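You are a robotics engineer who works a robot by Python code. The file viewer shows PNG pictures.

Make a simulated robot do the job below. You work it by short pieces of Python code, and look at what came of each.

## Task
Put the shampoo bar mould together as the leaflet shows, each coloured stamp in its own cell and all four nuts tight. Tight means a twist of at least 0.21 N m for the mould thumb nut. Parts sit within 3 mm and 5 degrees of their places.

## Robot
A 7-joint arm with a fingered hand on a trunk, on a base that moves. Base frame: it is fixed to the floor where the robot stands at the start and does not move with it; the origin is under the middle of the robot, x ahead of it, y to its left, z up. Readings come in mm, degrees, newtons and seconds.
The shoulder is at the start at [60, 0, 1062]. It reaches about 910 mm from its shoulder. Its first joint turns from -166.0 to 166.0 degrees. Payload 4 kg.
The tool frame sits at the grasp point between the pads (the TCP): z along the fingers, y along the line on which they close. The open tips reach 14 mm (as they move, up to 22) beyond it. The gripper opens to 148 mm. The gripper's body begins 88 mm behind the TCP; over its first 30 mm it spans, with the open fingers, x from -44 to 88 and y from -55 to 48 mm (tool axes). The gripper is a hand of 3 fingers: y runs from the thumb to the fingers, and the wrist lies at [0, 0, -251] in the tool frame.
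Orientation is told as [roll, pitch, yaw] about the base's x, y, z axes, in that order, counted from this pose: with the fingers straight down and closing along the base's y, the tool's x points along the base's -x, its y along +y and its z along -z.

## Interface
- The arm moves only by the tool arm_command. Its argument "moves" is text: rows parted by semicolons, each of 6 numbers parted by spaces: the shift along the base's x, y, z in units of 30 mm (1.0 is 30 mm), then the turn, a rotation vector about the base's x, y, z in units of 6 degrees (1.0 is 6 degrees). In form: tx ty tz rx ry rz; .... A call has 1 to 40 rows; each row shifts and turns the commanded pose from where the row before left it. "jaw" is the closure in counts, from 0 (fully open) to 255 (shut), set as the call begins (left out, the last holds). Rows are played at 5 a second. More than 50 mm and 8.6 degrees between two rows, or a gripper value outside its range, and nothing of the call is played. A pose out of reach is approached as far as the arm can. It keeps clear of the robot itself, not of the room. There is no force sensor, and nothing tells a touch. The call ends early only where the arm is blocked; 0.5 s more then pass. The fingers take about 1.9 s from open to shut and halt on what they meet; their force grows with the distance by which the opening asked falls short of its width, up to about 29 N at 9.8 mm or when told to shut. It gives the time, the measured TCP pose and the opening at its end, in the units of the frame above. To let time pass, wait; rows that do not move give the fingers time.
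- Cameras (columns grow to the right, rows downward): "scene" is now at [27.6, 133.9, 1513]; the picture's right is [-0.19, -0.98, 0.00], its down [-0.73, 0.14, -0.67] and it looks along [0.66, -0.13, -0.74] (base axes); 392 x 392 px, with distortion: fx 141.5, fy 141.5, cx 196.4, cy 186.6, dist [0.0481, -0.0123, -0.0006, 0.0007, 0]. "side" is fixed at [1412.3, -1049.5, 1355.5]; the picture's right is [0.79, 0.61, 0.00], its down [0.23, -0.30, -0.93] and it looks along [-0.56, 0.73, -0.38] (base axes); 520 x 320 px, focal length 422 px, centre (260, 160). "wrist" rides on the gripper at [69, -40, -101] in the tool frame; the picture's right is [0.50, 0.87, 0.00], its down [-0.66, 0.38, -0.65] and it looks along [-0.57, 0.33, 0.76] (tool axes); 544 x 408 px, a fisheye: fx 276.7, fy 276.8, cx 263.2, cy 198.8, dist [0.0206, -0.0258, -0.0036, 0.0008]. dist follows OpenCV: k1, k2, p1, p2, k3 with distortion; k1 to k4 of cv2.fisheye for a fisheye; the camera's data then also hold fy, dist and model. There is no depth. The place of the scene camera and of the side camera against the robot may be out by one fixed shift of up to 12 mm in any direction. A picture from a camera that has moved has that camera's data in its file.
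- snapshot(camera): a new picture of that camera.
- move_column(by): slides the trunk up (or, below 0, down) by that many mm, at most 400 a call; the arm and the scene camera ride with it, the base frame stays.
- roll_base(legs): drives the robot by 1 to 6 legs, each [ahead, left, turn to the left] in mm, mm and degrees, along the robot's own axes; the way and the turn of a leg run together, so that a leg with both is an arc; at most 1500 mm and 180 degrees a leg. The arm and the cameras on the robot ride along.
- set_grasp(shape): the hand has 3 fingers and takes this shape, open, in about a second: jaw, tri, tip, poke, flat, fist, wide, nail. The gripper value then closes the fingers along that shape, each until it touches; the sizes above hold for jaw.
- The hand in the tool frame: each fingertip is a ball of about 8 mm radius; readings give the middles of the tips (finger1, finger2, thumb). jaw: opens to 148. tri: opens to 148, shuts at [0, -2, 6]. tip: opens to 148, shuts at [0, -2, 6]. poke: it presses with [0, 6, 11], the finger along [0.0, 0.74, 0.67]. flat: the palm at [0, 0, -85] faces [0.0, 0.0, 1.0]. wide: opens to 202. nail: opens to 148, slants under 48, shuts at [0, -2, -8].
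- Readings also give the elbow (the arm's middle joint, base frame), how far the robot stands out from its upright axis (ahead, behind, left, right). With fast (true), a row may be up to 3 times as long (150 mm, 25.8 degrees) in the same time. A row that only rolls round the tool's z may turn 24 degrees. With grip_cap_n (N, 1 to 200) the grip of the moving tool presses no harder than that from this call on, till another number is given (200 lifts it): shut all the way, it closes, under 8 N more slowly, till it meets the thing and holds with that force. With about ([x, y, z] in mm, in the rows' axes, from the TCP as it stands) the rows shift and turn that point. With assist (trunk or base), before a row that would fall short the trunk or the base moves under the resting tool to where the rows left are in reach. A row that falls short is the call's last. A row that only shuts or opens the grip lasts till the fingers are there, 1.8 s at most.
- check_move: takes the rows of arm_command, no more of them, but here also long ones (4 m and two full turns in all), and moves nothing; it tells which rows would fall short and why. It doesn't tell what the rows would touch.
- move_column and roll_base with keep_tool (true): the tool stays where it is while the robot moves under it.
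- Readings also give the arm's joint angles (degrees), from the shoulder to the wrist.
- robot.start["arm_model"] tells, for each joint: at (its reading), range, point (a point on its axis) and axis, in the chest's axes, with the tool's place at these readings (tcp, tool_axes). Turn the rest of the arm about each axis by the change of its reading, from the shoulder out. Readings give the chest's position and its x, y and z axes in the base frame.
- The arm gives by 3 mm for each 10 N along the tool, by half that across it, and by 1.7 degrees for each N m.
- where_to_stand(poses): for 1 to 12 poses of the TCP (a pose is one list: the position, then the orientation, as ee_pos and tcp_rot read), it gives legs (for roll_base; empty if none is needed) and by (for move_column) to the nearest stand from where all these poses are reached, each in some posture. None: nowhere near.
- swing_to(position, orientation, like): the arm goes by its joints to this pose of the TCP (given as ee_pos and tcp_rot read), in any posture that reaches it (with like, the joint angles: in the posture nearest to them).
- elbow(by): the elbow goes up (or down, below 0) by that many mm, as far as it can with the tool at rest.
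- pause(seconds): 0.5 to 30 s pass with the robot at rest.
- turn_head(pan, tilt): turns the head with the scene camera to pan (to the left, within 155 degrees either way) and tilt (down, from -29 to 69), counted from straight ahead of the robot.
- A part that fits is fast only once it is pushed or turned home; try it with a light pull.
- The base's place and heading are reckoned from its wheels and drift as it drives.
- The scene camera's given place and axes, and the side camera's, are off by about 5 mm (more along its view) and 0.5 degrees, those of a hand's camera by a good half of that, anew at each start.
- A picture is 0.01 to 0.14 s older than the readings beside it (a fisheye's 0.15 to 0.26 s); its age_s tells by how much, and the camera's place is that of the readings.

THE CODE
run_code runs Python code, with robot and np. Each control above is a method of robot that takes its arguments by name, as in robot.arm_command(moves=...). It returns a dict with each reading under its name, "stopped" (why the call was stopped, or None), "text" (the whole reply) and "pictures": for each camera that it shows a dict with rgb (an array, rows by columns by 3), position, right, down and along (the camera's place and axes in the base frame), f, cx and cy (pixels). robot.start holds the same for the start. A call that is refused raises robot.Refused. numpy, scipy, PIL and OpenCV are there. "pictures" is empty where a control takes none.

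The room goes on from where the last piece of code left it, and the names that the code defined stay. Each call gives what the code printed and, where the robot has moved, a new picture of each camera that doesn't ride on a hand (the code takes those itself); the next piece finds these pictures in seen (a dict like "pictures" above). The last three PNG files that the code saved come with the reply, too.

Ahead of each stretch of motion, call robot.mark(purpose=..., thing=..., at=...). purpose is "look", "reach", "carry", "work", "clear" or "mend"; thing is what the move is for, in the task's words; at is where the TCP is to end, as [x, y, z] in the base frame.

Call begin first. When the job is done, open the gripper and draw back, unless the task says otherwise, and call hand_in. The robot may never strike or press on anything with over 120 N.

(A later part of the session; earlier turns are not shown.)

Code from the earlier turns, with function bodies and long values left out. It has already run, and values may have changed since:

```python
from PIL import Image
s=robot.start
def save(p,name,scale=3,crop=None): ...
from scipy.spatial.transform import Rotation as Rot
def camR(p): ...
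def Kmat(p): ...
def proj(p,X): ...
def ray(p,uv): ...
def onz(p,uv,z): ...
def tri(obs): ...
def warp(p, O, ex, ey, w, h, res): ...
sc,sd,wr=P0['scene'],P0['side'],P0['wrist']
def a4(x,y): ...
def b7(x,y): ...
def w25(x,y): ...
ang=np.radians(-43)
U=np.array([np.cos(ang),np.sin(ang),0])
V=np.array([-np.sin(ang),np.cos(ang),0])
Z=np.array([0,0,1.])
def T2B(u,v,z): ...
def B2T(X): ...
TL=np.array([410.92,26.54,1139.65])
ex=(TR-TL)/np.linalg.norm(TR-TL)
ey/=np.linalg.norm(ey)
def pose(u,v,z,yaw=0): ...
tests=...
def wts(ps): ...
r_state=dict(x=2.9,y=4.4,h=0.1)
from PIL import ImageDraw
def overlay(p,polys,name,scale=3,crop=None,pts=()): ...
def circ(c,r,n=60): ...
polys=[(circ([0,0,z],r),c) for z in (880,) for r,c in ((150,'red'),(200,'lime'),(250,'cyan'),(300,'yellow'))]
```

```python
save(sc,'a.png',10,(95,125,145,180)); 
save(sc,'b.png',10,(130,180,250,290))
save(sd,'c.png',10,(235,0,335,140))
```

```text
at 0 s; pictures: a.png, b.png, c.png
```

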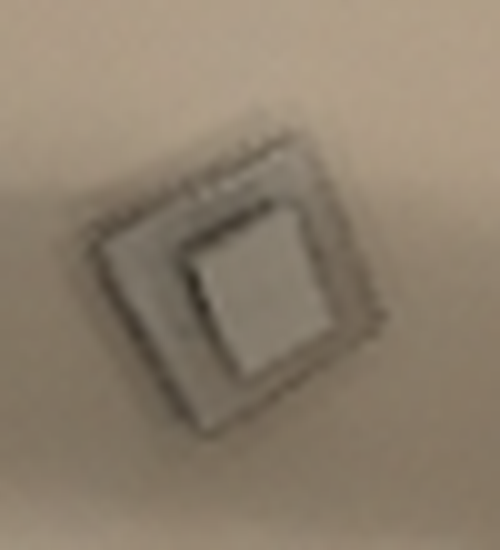

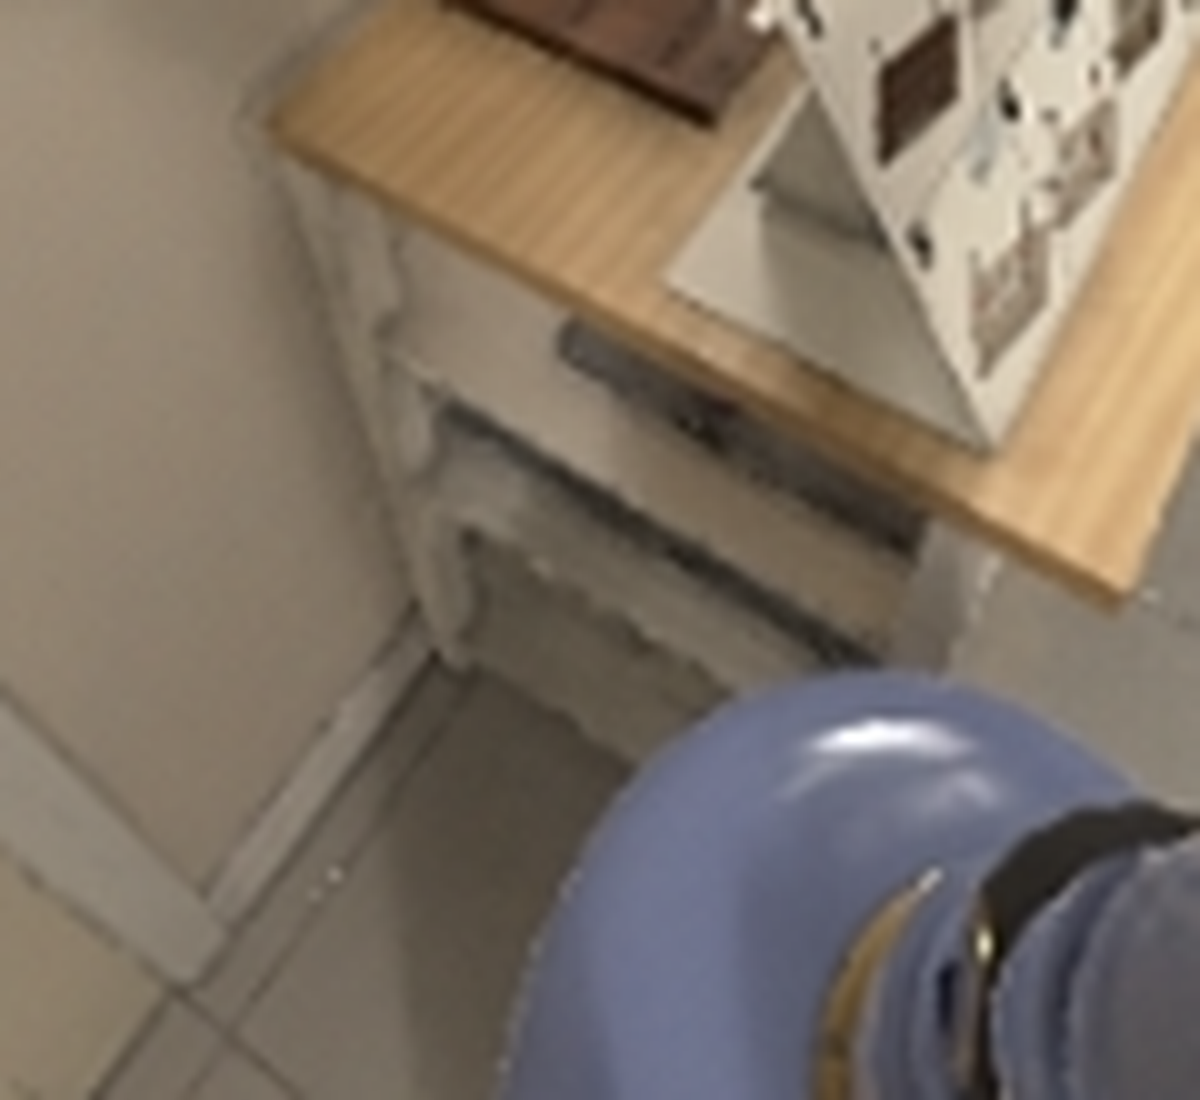

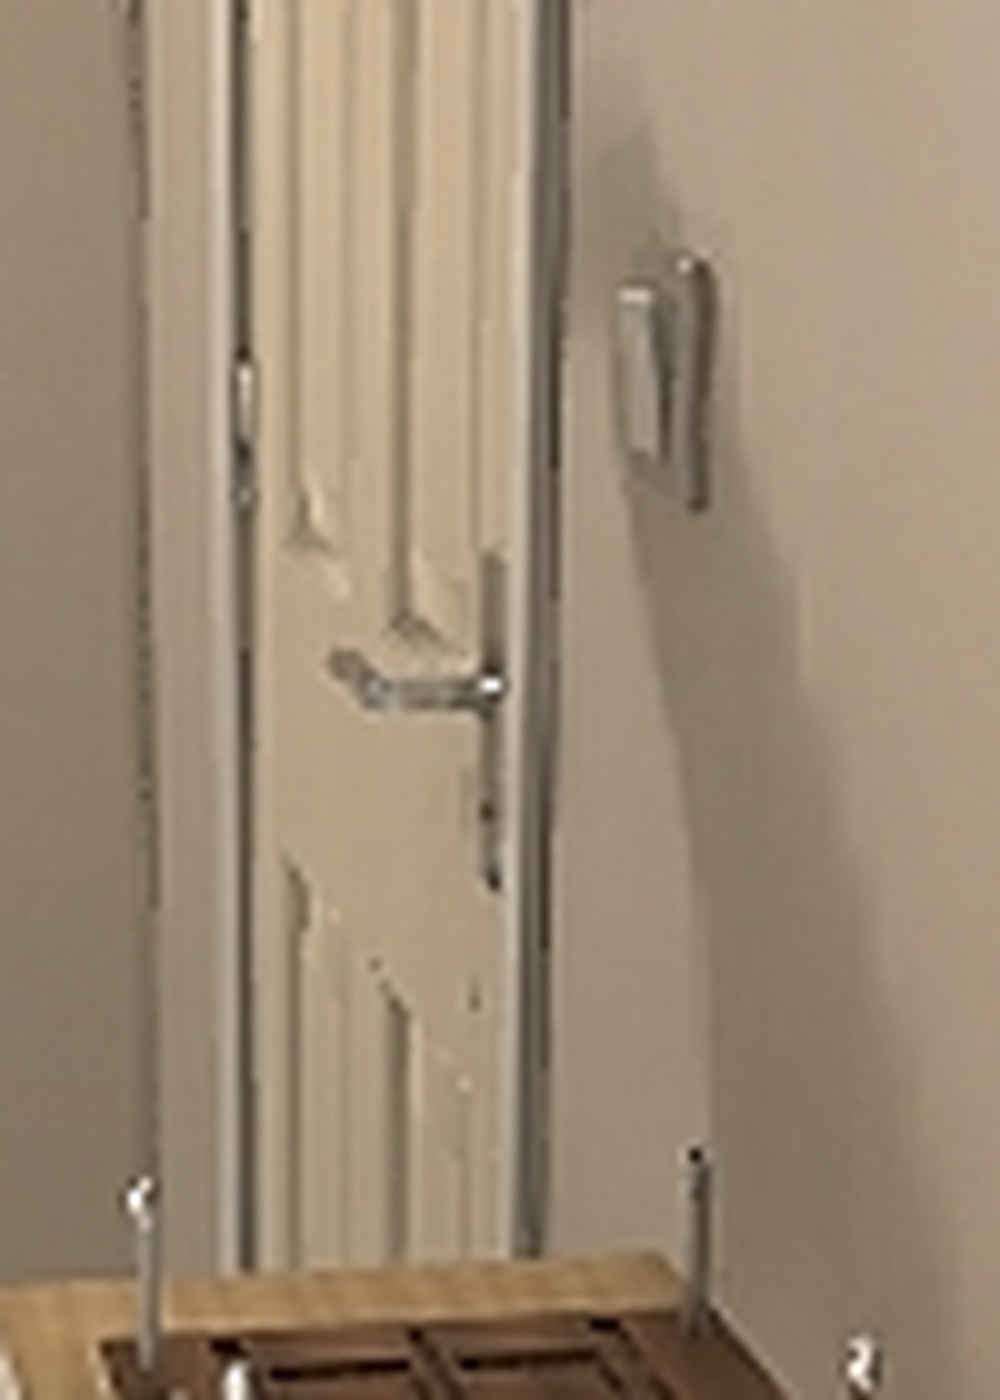

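```python
c=lambda x0,y0,sn:(lambda x,y:(x0+x/sn-.5,y0+y/sn-.5))
A=c(95,125,10);B=c(130,180,10);C=c(235,0,10)
for o in ([(sc,A(295,140)),(sd,C(705,262))],[(sc,A(385,325)),(sd,C(700,510))]):
    X,e=tri(o); print('switch',B2T(X),e)
print('skirt',B2T(onz(sc,[B(235,925),B(435,660)],0)))
print('leg back foot',B2T(onz(sc,[B(450,668),B(478,668)],0)))
print('table corner',B2T(onz(sc,[B(275,125),B(1120,598)],875)))
print('front leg',B2T(onz(sc,[B(990,570),B(930,520)],800)),B2T(onz(sc,[B(950,660),B(880,655)],600)))
print(B2T(onz(wr,[w25(712,135),w25(728,128)],0)))
print('side table back edge',B2T(onz(sd,[a4(563,341),a4(715,520),a4(1100,950)],875)))
print('side table front edge',B2T(onz(sd,[w25(397,332),w25(305,795)],875)))
print('stud tops',[B2T(tri(o)[0]) for o in ([(sc,b7(180,538)),(sd,a4(578,300))],[(sc,b7(305,428)),(sd,a4(645,377))])])
print(robot.check_move(moves="0 0 0 0 0 0")['text'])
```

```text
switch [ -45.34  541.59 1229.9 ] [0.10752116131659414, 0.1145974756642895]
switch [ -40.37  541.53 1142.82] [0.26122849858422426, 0.2975537819877575]
skirt [[-278.89  542.78    0.  ]
 [   3.33  534.23    0.  ]]
leg back foot [[  5.18 515.98   0.  ]
 [ 20.43 491.31   0.  ]]
table corner [[  4.81 519.76 875.  ]
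 [ -0.86   4.67 875.  ]]
front leg [[ 15.61  61.01 800.  ]
 [ 23.61  98.08 800.  ]] [[ 44.52  64.9  600.  ]
 [ 23.83 103.29 600.  ]]
[[36.07 67.21  0.  ]
 [ 4.73 61.93  0.  ]]
side table back edge [[  7.68 523.59 875.  ]
 [440.07 523.46 875.  ]
 [932.81 532.11 875.  ]]
side table front edge [[ 11.63  -3.11 875.  ]
 [944.52  -8.82 875.  ]]
stud tops [array([165.08, 494.92, 963.26]), array([361.16, 494.04, 960.78])]
every row is in reach
fingertips at the last pose, as now bent (base frame): [[140.0, -215.0, 1175.0], [282.0, -215.0, 1175.0], [211.0, -338.0, 1175.0]]
at 0 s; pictures: scene, side
```

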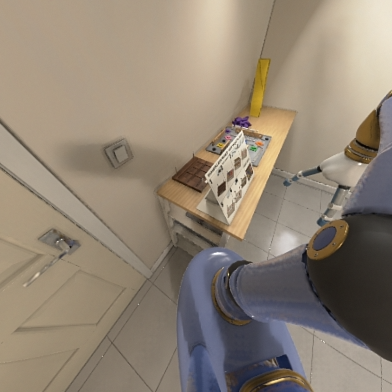

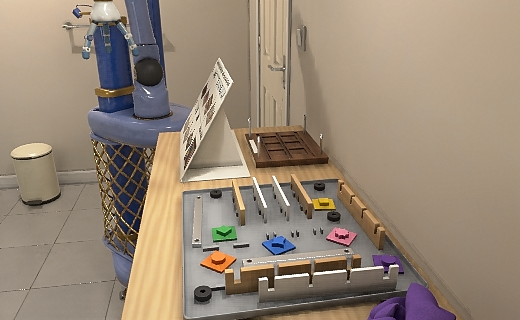

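```python
am=s['arm_model']; AT=np.array(am['at']); PT=np.array(am['point']); AX=np.array(am['axis']); AX/=np.linalg.norm(AX,axis=1,keepdims=True); RNG=np.array(am['range'])
def fk(q):
    R=np.eye(3); t=np.zeros(3); pts=[]; axs=[]
    for i in range(7):
        pts.append(R@PT[i]+t); axs.append(R@AX[i])
        Ri=Rot.from_rotvec(AX[i]*np.radians(q[i]-AT[i])).as_matrix()
        t=R@(PT[i]-Ri@PT[i])+t; R=R@Ri
    return R@np.array(am['tcp'])+t, R@np.array(am['tool_axes']).T, np.array(pts), np.array(axs)
print(fk(np.zeros(7)))
for q4 in (2,5,10,15,20,25,30,40,50,60):
    p,R,pts,_=fk([0,0,0,q4,0,0,0]); print(q4,np.linalg.norm(pts[5]-pts[1]))
# platform silhouette in scene at several heights
sil=[B(500,1090),B(560,890),B(640,770),B(760,690),B(880,668),B(1000,700),B(1130,790)]
for z in (840,860,880): print(z,onz(sc,sil,z)[:,:2].round().tolist())
w4=c(200,0,4)
sil=[w4(755,0),w4(690,120),w4(650,280),w4(655,420),w4(700,520),w4(780,600),w4(850,638)]
for z in (800,820,840,860): print(z,onz(wr,sil,z)[:,:2].round().tolist())
s4=c(40,0,4)
def onplane(p,uv,P,n):
    d=ray(p,uv); t=((np.array(P)-p['position'])@n)/(d@n); return p['position']+d*t[:,None]
for r in (130,150,170):
    n=np.array([.8,-.6,0]); print(r,onplane(sd,[s4(430,588),s4(430,540)],np.array([60,0,0])+n*r,n))
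```

```text
(array([ 59.95,  -0.01, 910.77]), array([[-0., -1., -0.],
       [ 1., -0.,  0.],
       [-0., -0.,  1.]]), array([[  60.  ,    0.  , -161.7 ],
       [  60.  ,    0.  ,    0.2 ],
       [  60.08,   -0.01,  101.2 ],
       [  96.55,   -0.08,  336.74],
       [  60.03,   -0.03,  440.21],
       [  59.97,   -0.03,  660.07],
       [  59.97,   -0.02,  730.07]]), array([[ 0.,  0., -1.],
       [-0.,  1.,  0.],
       [-0., -0.,  1.],
       [-0.,  1., -0.],
       [-0.,  0.,  1.],
       [-0.,  1., -0.],
       [-0.,  0.,  1.]]))
2 661.0500752896087
5 662.4365645928867
10 663.7385584363406
15 663.7775830810685
20 662.5535641540531
25 660.0688343956995
30 656.3281292774514
40 645.1096906508287
50 628.9837367575058
60 608.0731671770354
840 [[119.0, 182.0], [181.0, 150.0], [219.0, 110.0], [242.0, 50.0], [241.0, -7.0], [218.0, -56.0], [172.0, -98.0]]
860 [[117.0, 181.0], [176.0, 150.0], [214.0, 110.0], [236.0, 52.0], [235.0, -3.0], [212.0, -50.0], [168.0, -91.0]]
880 [[114.0, 179.0], [172.0, 150.0], [208.0, 111.0], [229.0, 55.0], [228.0, 2.0], [206.0, -45.0], [164.0, -84.0]]
800 [[16.0, -128.0], [81.0, -119.0], [152.0, -89.0], [205.0, -43.0], [233.0, 12.0], [242.0, 85.0], [234.0, 141.0]]
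820 [[21.0, -135.0], [84.0, -127.0], [152.0, -98.0], [202.0, -54.0], [229.0, -1.0], [238.0, 69.0], [231.0, 123.0]]
840 [[26.0, -142.0], [86.0, -134.0], [151.0, -106.0], [200.0, -64.0], [225.0, -13.0], [233.0, 53.0], [227.0, 105.0]]
860 [[32.0, -149.0], [89.0, -141.0], [151.0, -115.0], [197.0, -75.0], [221.0, -26.0], [229.0, 37.0], [223.0, 86.0]]
130 [[ 141.25 -108.33  791.45]
 [ 144.09 -104.54  839.66]]
150 [[ 157.32 -120.24  798.58]
 [ 160.13 -116.49  846.18]]
170 [[ 173.4  -132.14  805.71]
 [ 176.17 -128.44  852.71]]
at 0 s; pictures: none, as the robot has not moved
```

```python
def floorview(p):
    im=Image.fromarray(warp(p,T2B(-1500,700,0),U,-V,3300,2600,5)); d=ImageDraw.Draw(im)
    f=lambda u,v:((u+1500)/5,(700-v)/5)
    d.rectangle([*f(0,522),*f(1700,0)],outline='red')
    for (u,v) in [(-254,-75),(-122,-315),(150,-370),(435,-258)]:
        a,b=f(u,v); d.ellipse([a-66,b-66,a+66,b+66],outline='lime')
    return np.array(im)
Image.fromarray(np.hstack([floorview(p) for p in (wr,sd,sc)])).save('a.png')
```

```text
at 0 s; pictures: a.png
```

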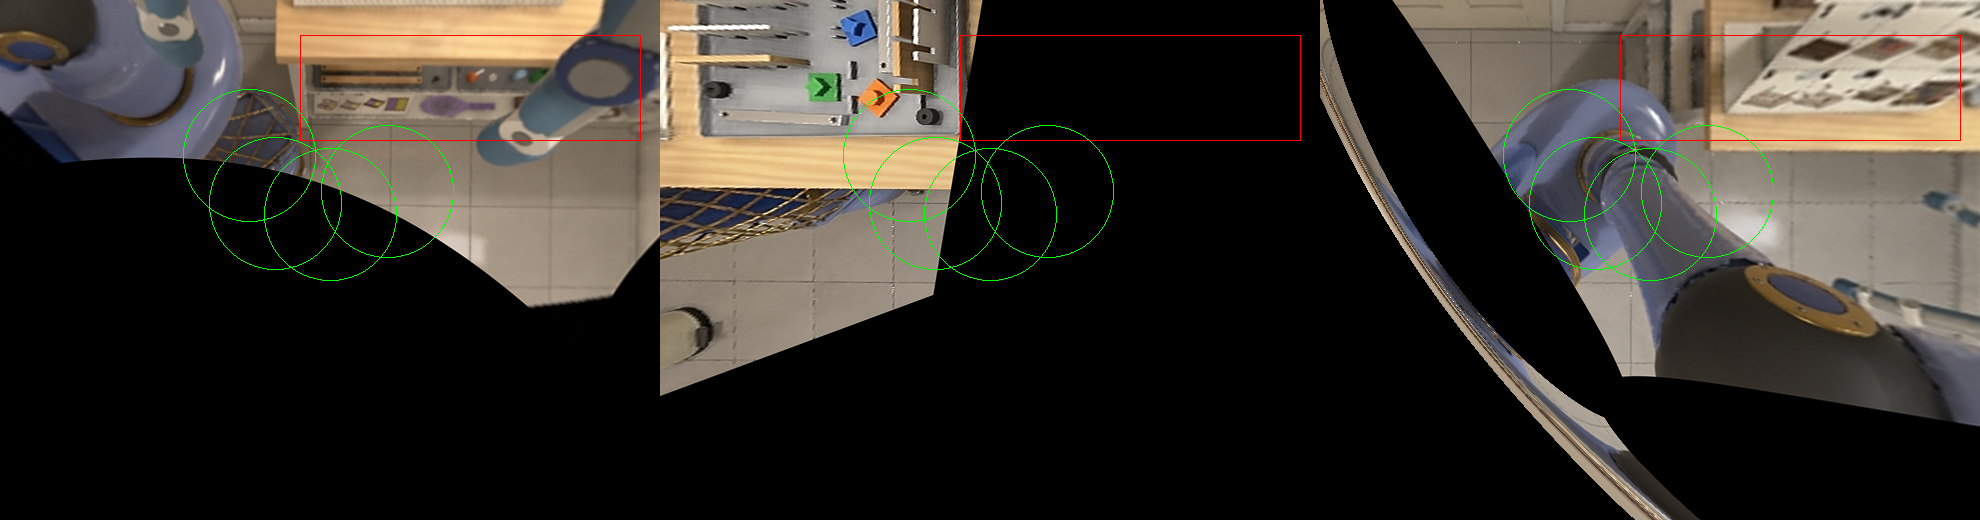

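```python
LAST={}
def upd(r):
    global LAST
    if 'ee_pos' in r: LAST=r
    return r
def brief(r):
    print('t',r['t'],'tcp',B2T(r['ee_pos']).round(1),'rot',r['tcp_rot'],'gap',r['finger_gap'],'q',r['joint angles'],'stop',r['stopped'])
def arc(p0,h0,p1,h1):
    d=np.array(p1[:2])-np.array(p0[:2]); th=np.radians(h1-h0); m=np.radians(h0)+th/2
    k=1 if abs(th)<1e-6 else (th/2)/np.sin(th/2)
    return [float(k*(d[0]*np.cos(m)+d[1]*np.sin(m))),float(k*(-d[0]*np.sin(m)+d[1]*np.cos(m))),float(h1-h0)]
tgt=T2B(435,-270,0); print(tgt)
robot.mark(purpose='reach',thing='shampoo bar mould parts',at=[float(tgt[0]+324),float(tgt[1]+67),1271.])
r=upd(robot.move_column(by=90)); print(r['text'])
legs=[[-70,-270,0],arc([-67,-266],0,tgt,62)]; print(legs)
r=upd(robot.roll_base(legs=legs)); print(r['text'])
w=robot.snapshot(camera='wrist'); print(w.keys()); save(w['pictures']['wrist'],'a.png',2.5)
```

```text
[ 371.   -612.63    0.  ]
t: 1.6
ee_pos: [210.6, -256.9, 1270.8]
tcp_rot: [0.0, 0.0, 0.0]
finger_gap: 148.1
shape: jaw
fingertips: [[71.8, 40.6, 6.2], [-71.5, 40.9, 5.7], [-0.1, -82.0, 5.9]]
joint angles: [24.5, -12.6, -28.1, 101.5, -5.9, 89.7, -142.0]
elbow: [13.8, 0.5, 1488.2]
trunk travel left (down, up): [-587.0, 3.0]
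robot x, y, heading: [2.9, 4.4, 0.1]
stands out: [294.0, 285.0, 324.0, 346.0]
chest position: [-0.0, -0.0, 1151.8]
chest axes: [[1.0, 0.0, 0.0], [0.0, 1.0, -0.0001], [0.0, 0.0001, 1.0]]
head pan, tilt: [-11.0, 47.9]
[[-70, -270, 0], [206.85419734834824, -549.1118314782686, 62.0]]
t: 7.3
ee_pos: [689.3, -542.2, 1270.1]
tcp_rot: [0.0, 0.0, 63.0]
finger_gap: 148.1
shape: jaw
fingertips: [[71.8, 40.6, 6.2], [-71.5, 40.9, 5.7], [-0.1, -82.0, 5.9]]
joint angles: [24.5, -12.6, -28.1, 101.3, -5.9, 89.8, -142.0]
elbow: [371.9, -602.5, 1486.6]
trunk travel left (down, up): [-586.0, 4.0]
robot x, y, heading: [362.9, -609.2, 62.7]
stands out: [294.0, 337.0, 323.0, 347.0]
chest position: [366.8, -614.7, 1151.1]
chest axes: [[0.4542, 0.8909, -0.0001], [-0.8909, 0.4542, 0.0003], [0.0003, -0.0001, 1.0]]
head pan, tilt: [-11.0, 47.9]
cut short: leg 2
dict_keys(['stopped', 'text', 'taken', 'pictures'])
at 7 s; pictures: scene, side, a.png
```

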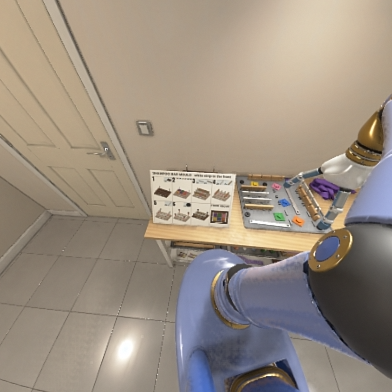

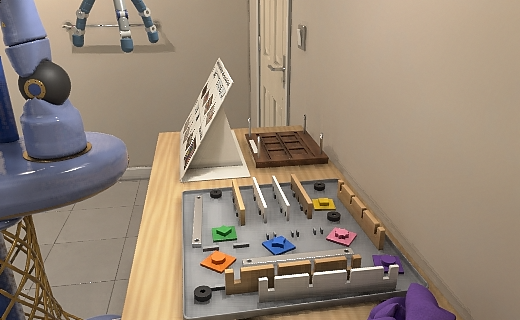

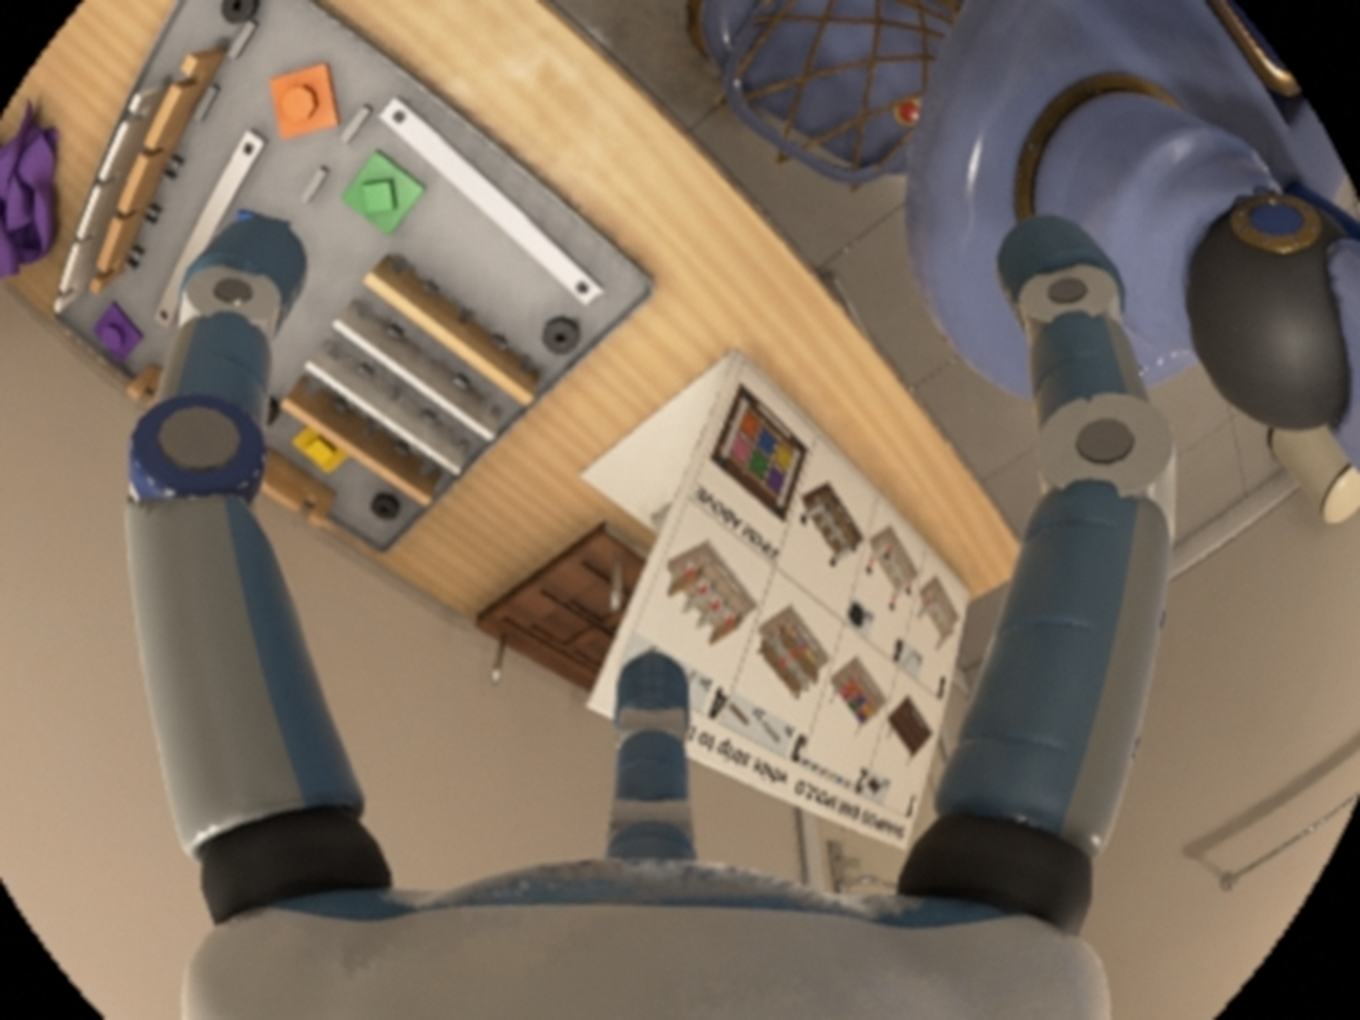

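```python
print(r['stopped'],[k for k in r if k not in('text',)]); print(w['text'])
PICS=[]
def keep(p,rd,tag=''):
    p=dict(p); p['rd']={k:rd[k] for k in ('ee_pos','tcp_rot','fingertips','finger_gap','robot x, y, heading','joint angles','t','shape')}; p['tag']=tag; p['stand']=STAND; PICS.append(p); return p
STAND=0; keep(wr,s,'start'); STAND=1
w1=keep(w['pictures']['wrist'],r,'stand1')
save(seen['side'],'a.png',4,(0,80,260,320))
Image.fromarray(warp(w1,TL-10*ex-10*ey,ex,ey,440,320,0.3)).save('b.png')
Image.fromarray(warp(w1,T2B(380,560,880),U,-V,680,620,0.5)).save('c.png')
```

```text
None ['stopped', 't', 'ee_pos', 'tcp_rot', 'finger_gap', 'shape', 'fingertips', 'joint angles', 'elbow', 'trunk travel left (down, up)', 'robot x, y, heading', 'stands out', 'chest position', 'chest axes', 'head pan, tilt', 'cut short', 'pictures']
taken
at 7 s; pictures: a.png, b.png, c.png
```

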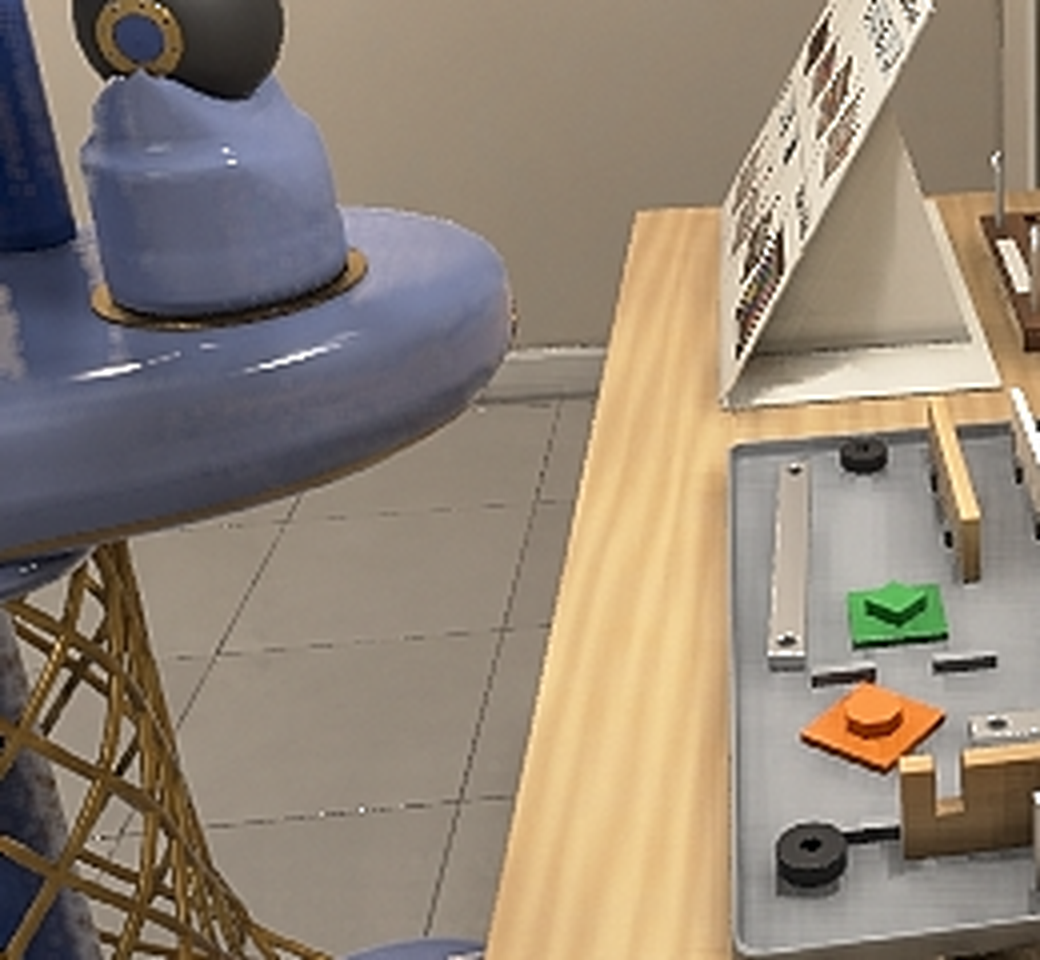

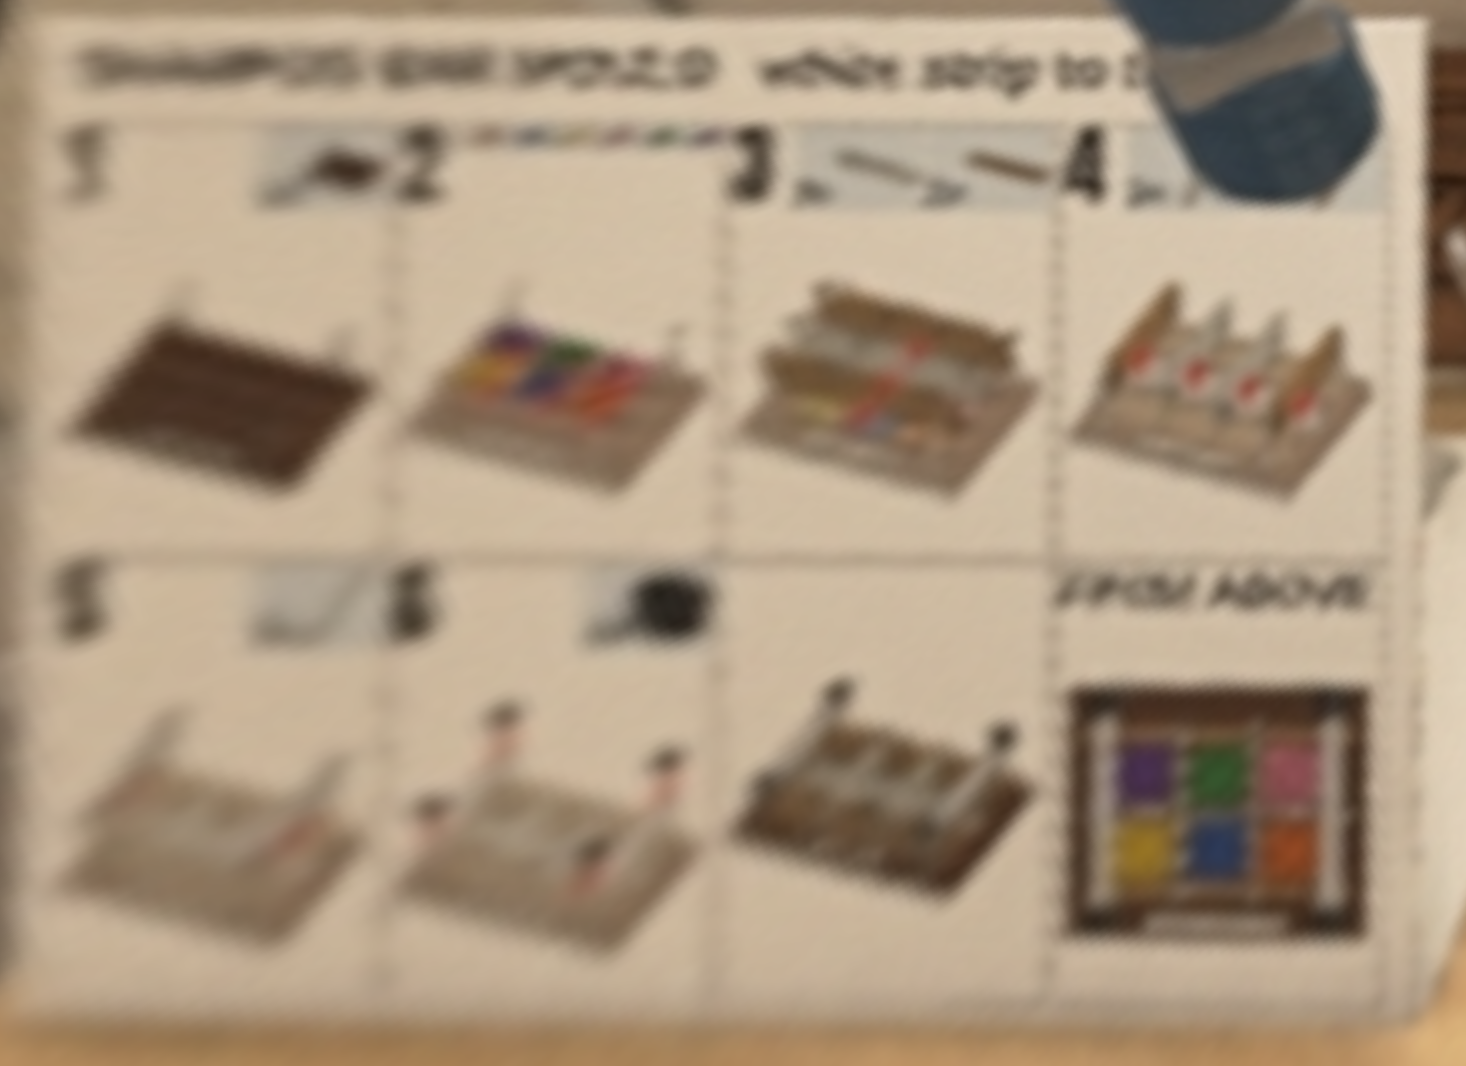

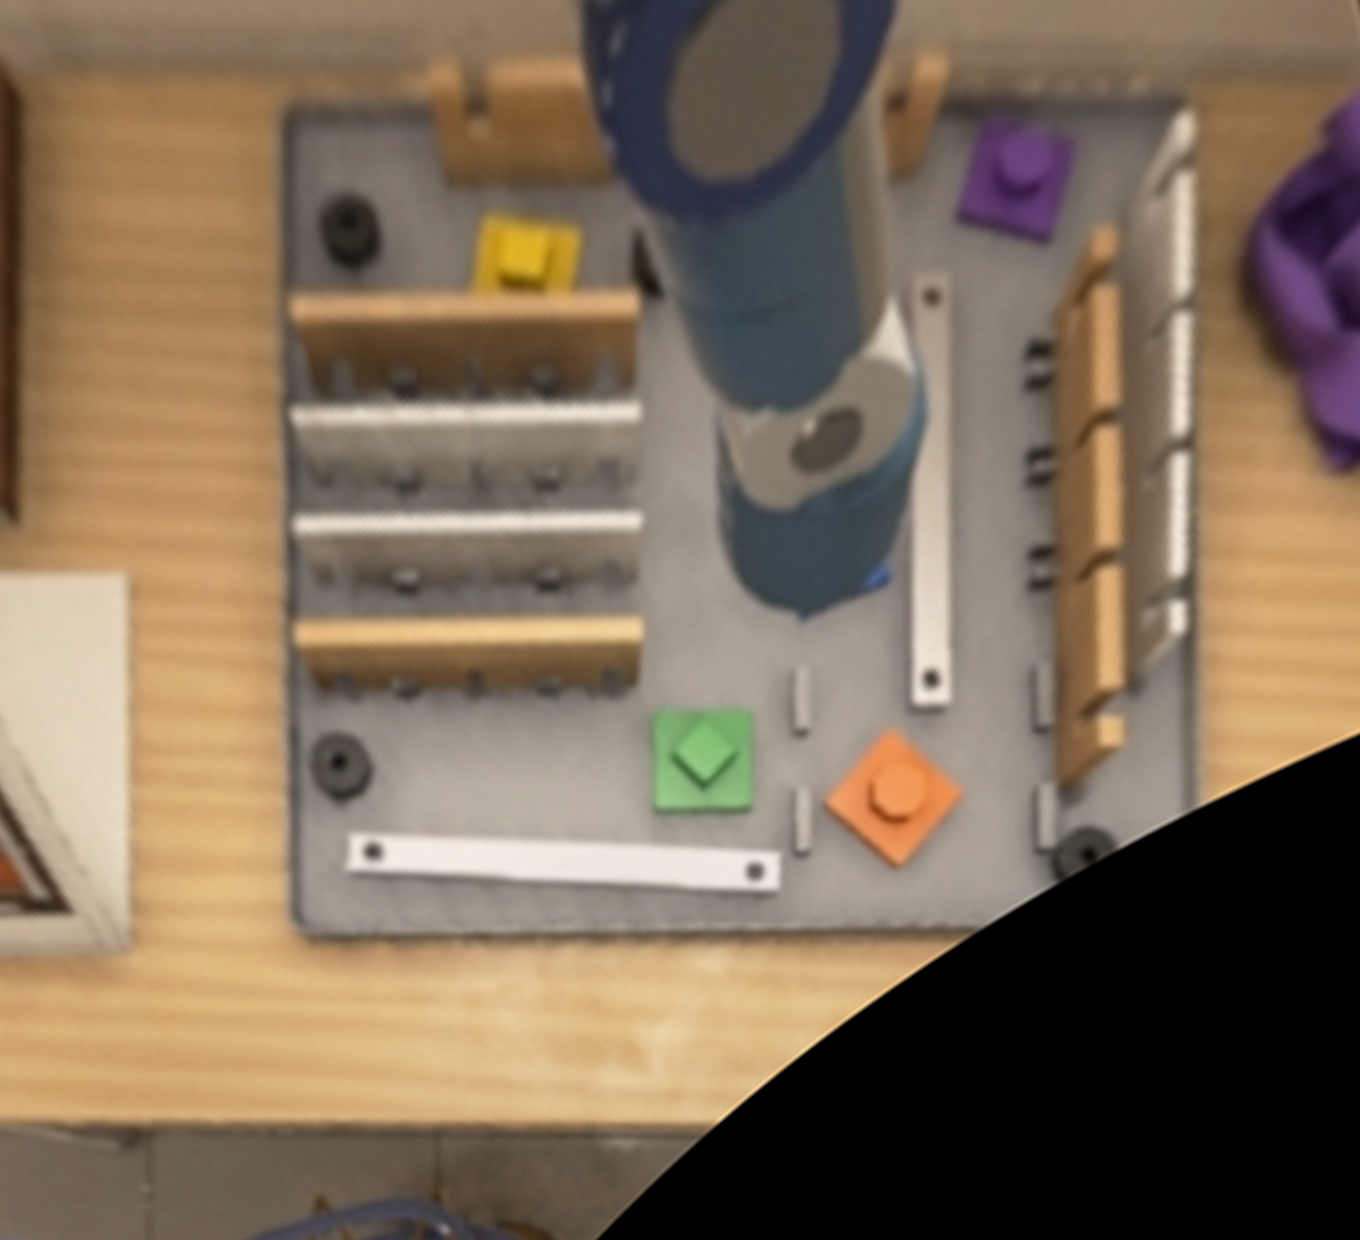

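```python
R0=np.diag([-1.,1,-1])
def Rtool(rpy): return Rot.from_euler('xyz',rpy,degrees=True).as_matrix()@R0
def toolpose(rd): return np.array(rd['ee_pos'],float),Rtool(rd['tcp_rot'])
for p in PICS:
    t,R=toolpose(p['rd']); print(R.T@(p['position']-t)); print(np.array2string(R.T@camR(p),precision=4))
def sphere_outline(p,C,r,n=40):
    d=C-p['position']; L=np.linalg.norm(d); d/=L
    a=np.cross(d,[0.3,0.1,1]); a/=np.linalg.norm(a); b=np.cross(d,a); t=np.linspace(0,2*np.pi,n)
    return C-d*r*r/L+r*np.sqrt(1-(r/L)**2)*(np.outer(np.cos(t),a)+np.outer(np.sin(t),b))
t,R=toolpose(w1['rd'])
polys=[(sphere_outline(w1,t+R@np.array(f),8),'red') for f in w1['rd']['fingertips']]
overlay(w1,polys,'a.png',3,(40,60,480,340))
# platform outline in chest frame
out=np.array([[26,-142],[86,-134],[151,-106],[200,-64],[225,-13],[237,50],[214,110],[176,150],[117,181]],float)
cp=np.array(r['chest position']); CA=np.array(r['chest axes'])
polys=[(np.array([cp+CA[0]*x+CA[1]*y+Z*dz for x,y in out]),cc) for dz,cc in ((-200,'red'),(-230,'lime'),(-260,'cyan'),(-276,'yellow'))]
overlay(seen['side'],polys,'b.png',6,(0,100,200,260))
print(B2T(polys[0][0]))
```

```text
[  68.7  -41.4 -100.3]
[[ 0.499  -0.6547 -0.5678]
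 [ 0.8666  0.3785  0.3253]
 [ 0.002  -0.6544  0.7562]]
[  68.69  -41.4  -101.9 ]
[[ 0.5    -0.6552 -0.5663]
 [ 0.866   0.3789  0.3263]
 [ 0.0008 -0.6536  0.7569]]
[[ 562.68 -210.27  951.05]
 [ 538.47 -154.8   951.05]
 [ 493.65 -100.02  951.05]
 [ 439.78  -64.48  951.06]
 [ 383.87  -54.5   951.07]
 [ 320.    -60.31  951.09]
 [ 268.65  -98.95  951.11]
 [ 240.67 -146.49  951.13]
 [ 227.11 -211.75  951.14]]
at 7 s; pictures: a.png, b.png
```

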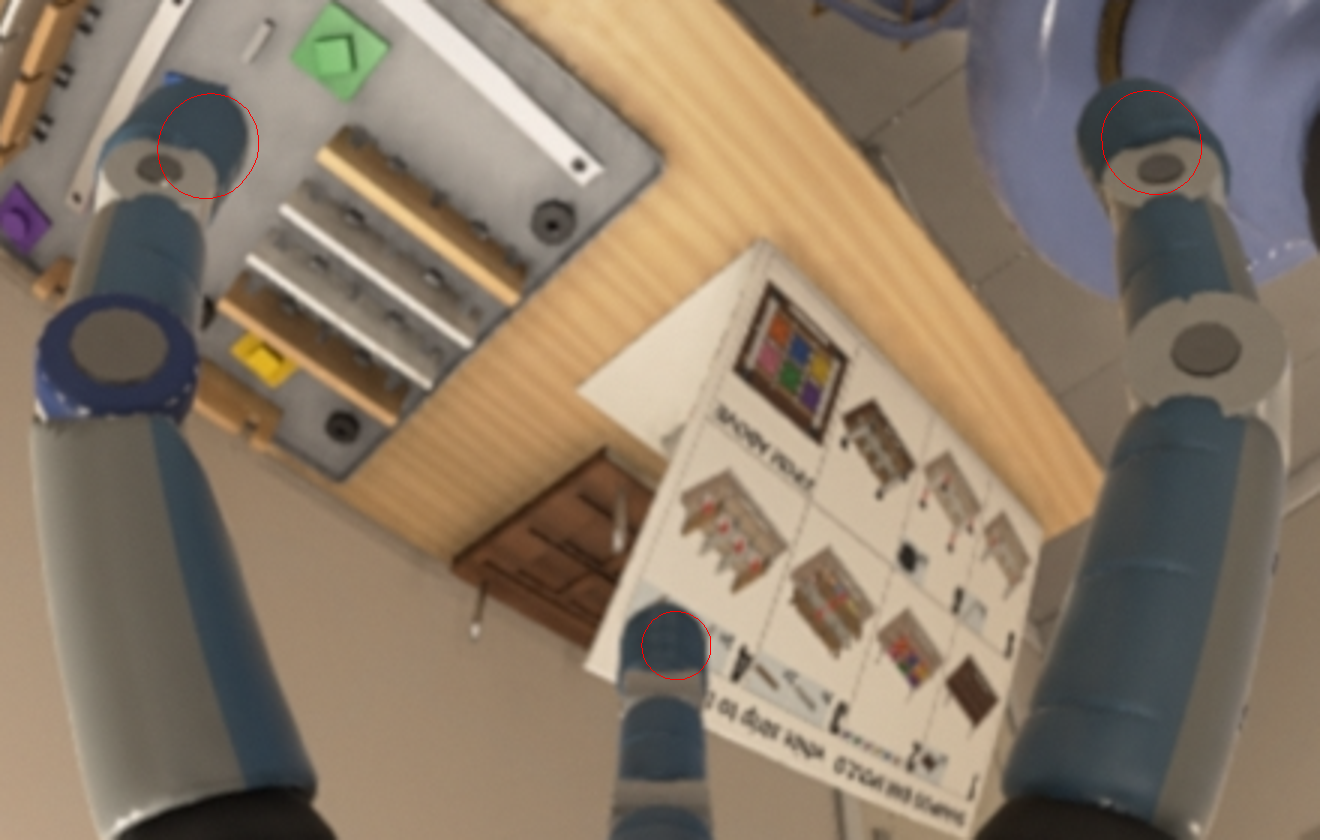

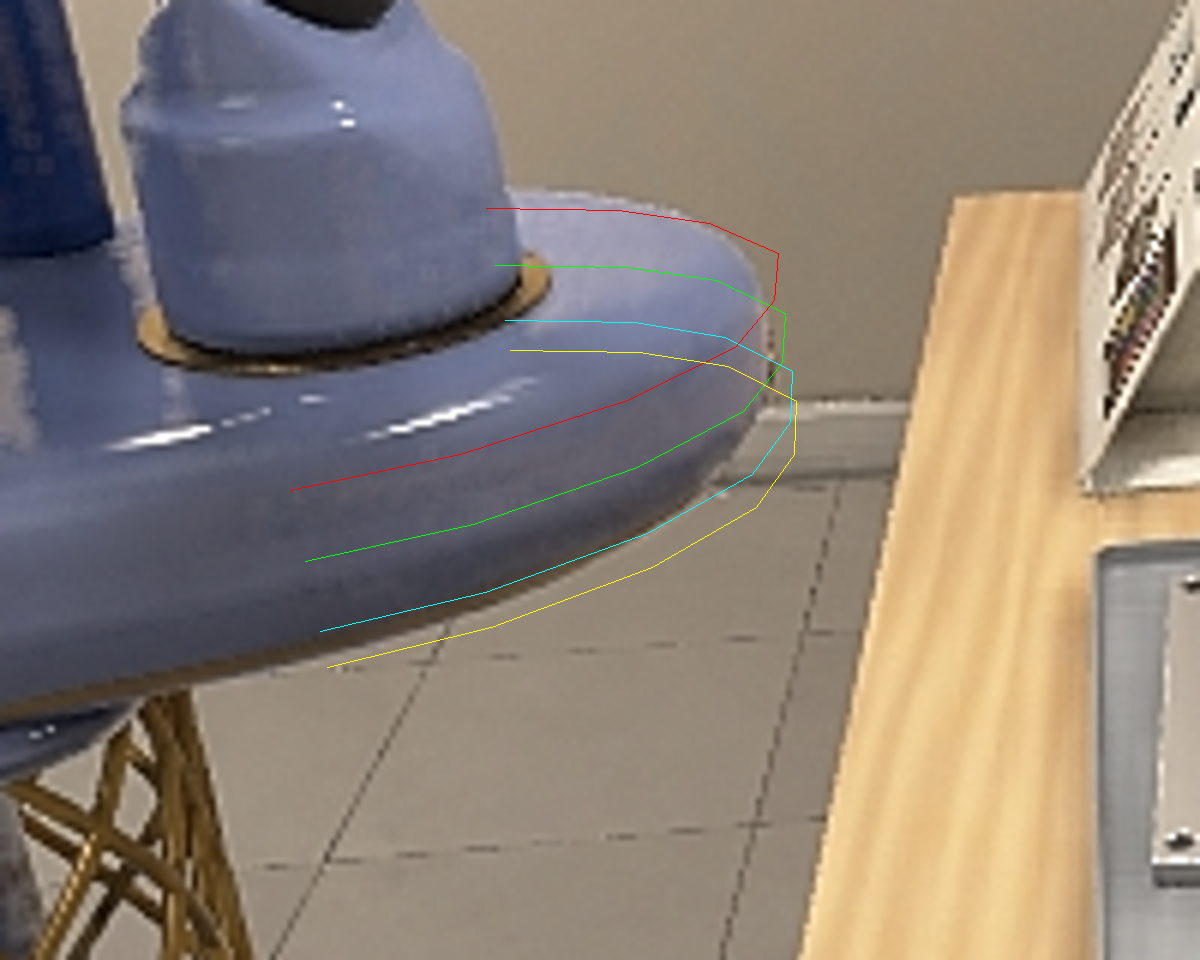

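```python
from scipy.spatial.transform import Slerp
from scipy.interpolate import PchipInterpolator
def Rt(yaw_t,lean=0,leandir=90):
    # tool orientation: thumb points at yaw_t (table angle from +U); lean tips the fingers toward leandir
    R=Rot.from_euler('z',yaw_t+np.degrees(ang)+90,degrees=True).as_matrix()@R0
    if lean:
        d=np.cos(np.radians(leandir))*U+np.sin(np.radians(leandir))*V
        R=Rot.from_rotvec(np.cross(-Z,d)*np.radians(lean)).as_matrix()@R
    return R
def yaw_of(R):
    th=-R[:,1]; return np.degrees(np.arctan2(th@V,th@U))
def sync(rd=None):
    global CMD
    rd=rd or LAST; CMD=toolpose(rd)
def jawof(gap): return int(round(np.clip(255*(1-gap/148.),0,255)))
def plan(wps,vmax=32.,wmax=8.,acc=12.,blend=30.,vend=None,start=None):
    # wps: list of (pos,R) ; corners are rounded; returns list of poses, one per row
    p0,Ra=start or CMD
    Ps=[np.array(p0,float)]+[np.array(w[0],float) for w in wps]; Rs=[Ra]+[w[1] for w in wps]
    seg=[max(np.linalg.norm(Ps[i+1]-Ps[i]),np.degrees(Rot.from_matrix(Rs[i+1]@Rs[i].T).magnitude())*vmax/wmax,1e-3) for i in range(len(wps))]
    S=np.concatenate([[0],np.cumsum(seg)]); sl=Slerp(S,Rot.from_matrix(Rs))
    def pos(x):
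        lin=lambda y:np.array([np.interp(y,S,[p[k] for p in Ps]) for k in range(3)])
        for i in range(1,len(S)-1):
            b=min(blend,seg[i-1]/2,seg[i]/2)
            if abs(x-S[i])<b:
                t=(x-S[i]+b)/(2*b); return (1-t)**2*lin(S[i]-b)+2*t*(1-t)*Ps[i]+t*t*lin(S[i]+b)
        return lin(x)
    L=S[-1]; dec=vend or acc
    for n in range(1,400):
        st=np.array([min(vmax,acc*(k+.7),dec*(n-k-.3)) for k in range(n)])
        if st.sum()>=L: break
    xs=np.minimum(np.cumsum(st*L/st.sum()),L)
    return [(pos(x),sl([x]).as_matrix()[0]) for x in xs]
def rowtext(poses,start=None):
    p,R=start or CMD; rows=[]
    for q,Q in poses:
        rows.append(' '.join('%.5f'%x for x in [*((q-p)/30),*(np.degrees(Rot.from_matrix(Q@R.T).as_rotvec())/6)])); p,R=q,Q
    return '; '.join(rows)
LOG=[]
def play(poses,gap=None,quiet=False,**kw):
    global CMD
    for i in range(0,len(poses),40):
        ch=poses[i:i+40]; a=dict(moves=rowtext(ch),**kw)
        if gap is not None: a['jaw']=jawof(gap)
        r=upd(robot.arm_command(**a)); CMD=(ch[-1][0].copy(),ch[-1][1].copy())
        e=B2T(r['ee_pos'])-B2T(CMD[0]); er=np.degrees(Rot.from_matrix(toolpose(r)[1]@CMD[1].T).as_rotvec())
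        extra={k:r[k] for k in r if k not in KNOWN}
        LOG.append((CMD,{k:v for k,v in r.items() if k!='pictures'}))
        if not quiet: print('t %.1f cmd'%r['t'],B2T(CMD[0]).round(1),'yaw %.1f'%yaw_of(CMD[1]),'err',e.round(1),np.array([er@U,er@V,er[2]]).round(2),'gap',r['finger_gap'],'q',r['joint angles'],r['stopped'] or '',extra or '')
        if r['stopped'] or extra: break
    return r
KNOWN=set(s.keys())
def go(*wps,gap=None,kw={},**pk):
    return play(plan([(T2B(*w[:3]),w[3] if isinstance(w[3],np.ndarray) else Rt(w[3])) for w in wps],**pk),gap,**kw)
def chk(*wps,**pk):
    return robot.check_move(moves=rowtext(plan([(T2B(*w[:3]),w[3] if isinstance(w[3],np.ndarray) else Rt(w[3])) for w in wps],**pk)[:40]))['text']
def mark(purpose,thing,uvz): robot.mark(purpose=purpose,thing=thing,at=[float(x) for x in T2B(*uvz)])
def snap(tag=''):
    p=keep(robot.snapshot(camera='wrist')['pictures']['wrist'],LAST,tag); p['cmd']=CMD; return p
def heading(rd=None):
    a=(rd or LAST)['chest axes'][0]; return np.degrees(np.arctan2(a[1],a[0]))
def shoulder(rd=None):
    rd=rd or LAST; return B2T(np.array(rd['chest position'])+60*np.array(rd['chest axes'][0]))
def roll(du,dv,turn=0,**kw):
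    global STAND
    d=du*U+dv*V; h=heading()
    r=upd(robot.roll_base(legs=[arc([0,0],h,d,h+turn)],**kw)); STAND+=1; sync()
    print('rolled: shoulder',shoulder().round(1),'heading %.2f'%heading(),r['stopped'],{k:r[k] for k in r if k not in KNOWN}); return r
print(shoulder())
mark('reach','green stamp',(732,180,960))
r=roll(0,42)
print(chk((732,180,960,-45)))
r=go((732,180,960,-45),gap=42); print(r['text'],list(r['pictures']))
p=snap('green hover'); save(p,'a.png',2.5)
```

```text
[ 416.81 -216.69 1151.09]
rolled: shoulder [ 416.6 -177.  1150.8] heading 62.98 None {}
every row is in reach
fingertips at the last pose, as now bent (base frame): [[823.0, -448.0, 955.0], [965.0, -443.0, 955.0], [898.0, -568.0, 955.0]]
t 11.9 cmd [732. 180. 960.] yaw -45.0 err [ 1.7 -1.5  1.7] [ 0.14 -0.14  0.  ] gap 40.6 q [35.5, 37.2, -29.8, 100.3, 23.6, 48.7, -105.1]  {"joints allow a turn about the tool's z of": [310.0, -130.0]}
t: 11.9
ee_pos: [895.3, -488.3, 961.7]
tcp_rot: [0.0, -0.2, 2.0]
finger_gap: 40.6
shape: jaw
fingertips: [[24.7, 13.4, 5.6], [-24.9, 13.3, 5.8], [-0.2, -29.6, 6.9]]
joint angles: [35.5, 37.2, -29.8, 100.3, 23.6, 48.7, -105.1]
elbow: [632.4, -443.1, 1399.4]
joints allow a turn about the tool's z of: [310.0, -130.0]
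trunk travel left (down, up): [-586.0, 4.0]
robot x, y, heading: [393.0, -583.0, 62.8]
stands out: [377.0, 302.0, 324.0, 453.0]
chest position: [393.8, -585.4, 1150.8]
chest axes: [[0.4544, 0.8908, -0.0001], [-0.8908, 0.4544, 0.0], [0.0, 0.0001, 1.0]]
head pan, tilt: [-11.0, 47.9] []
at 12 s; pictures: scene, side, a.png
```

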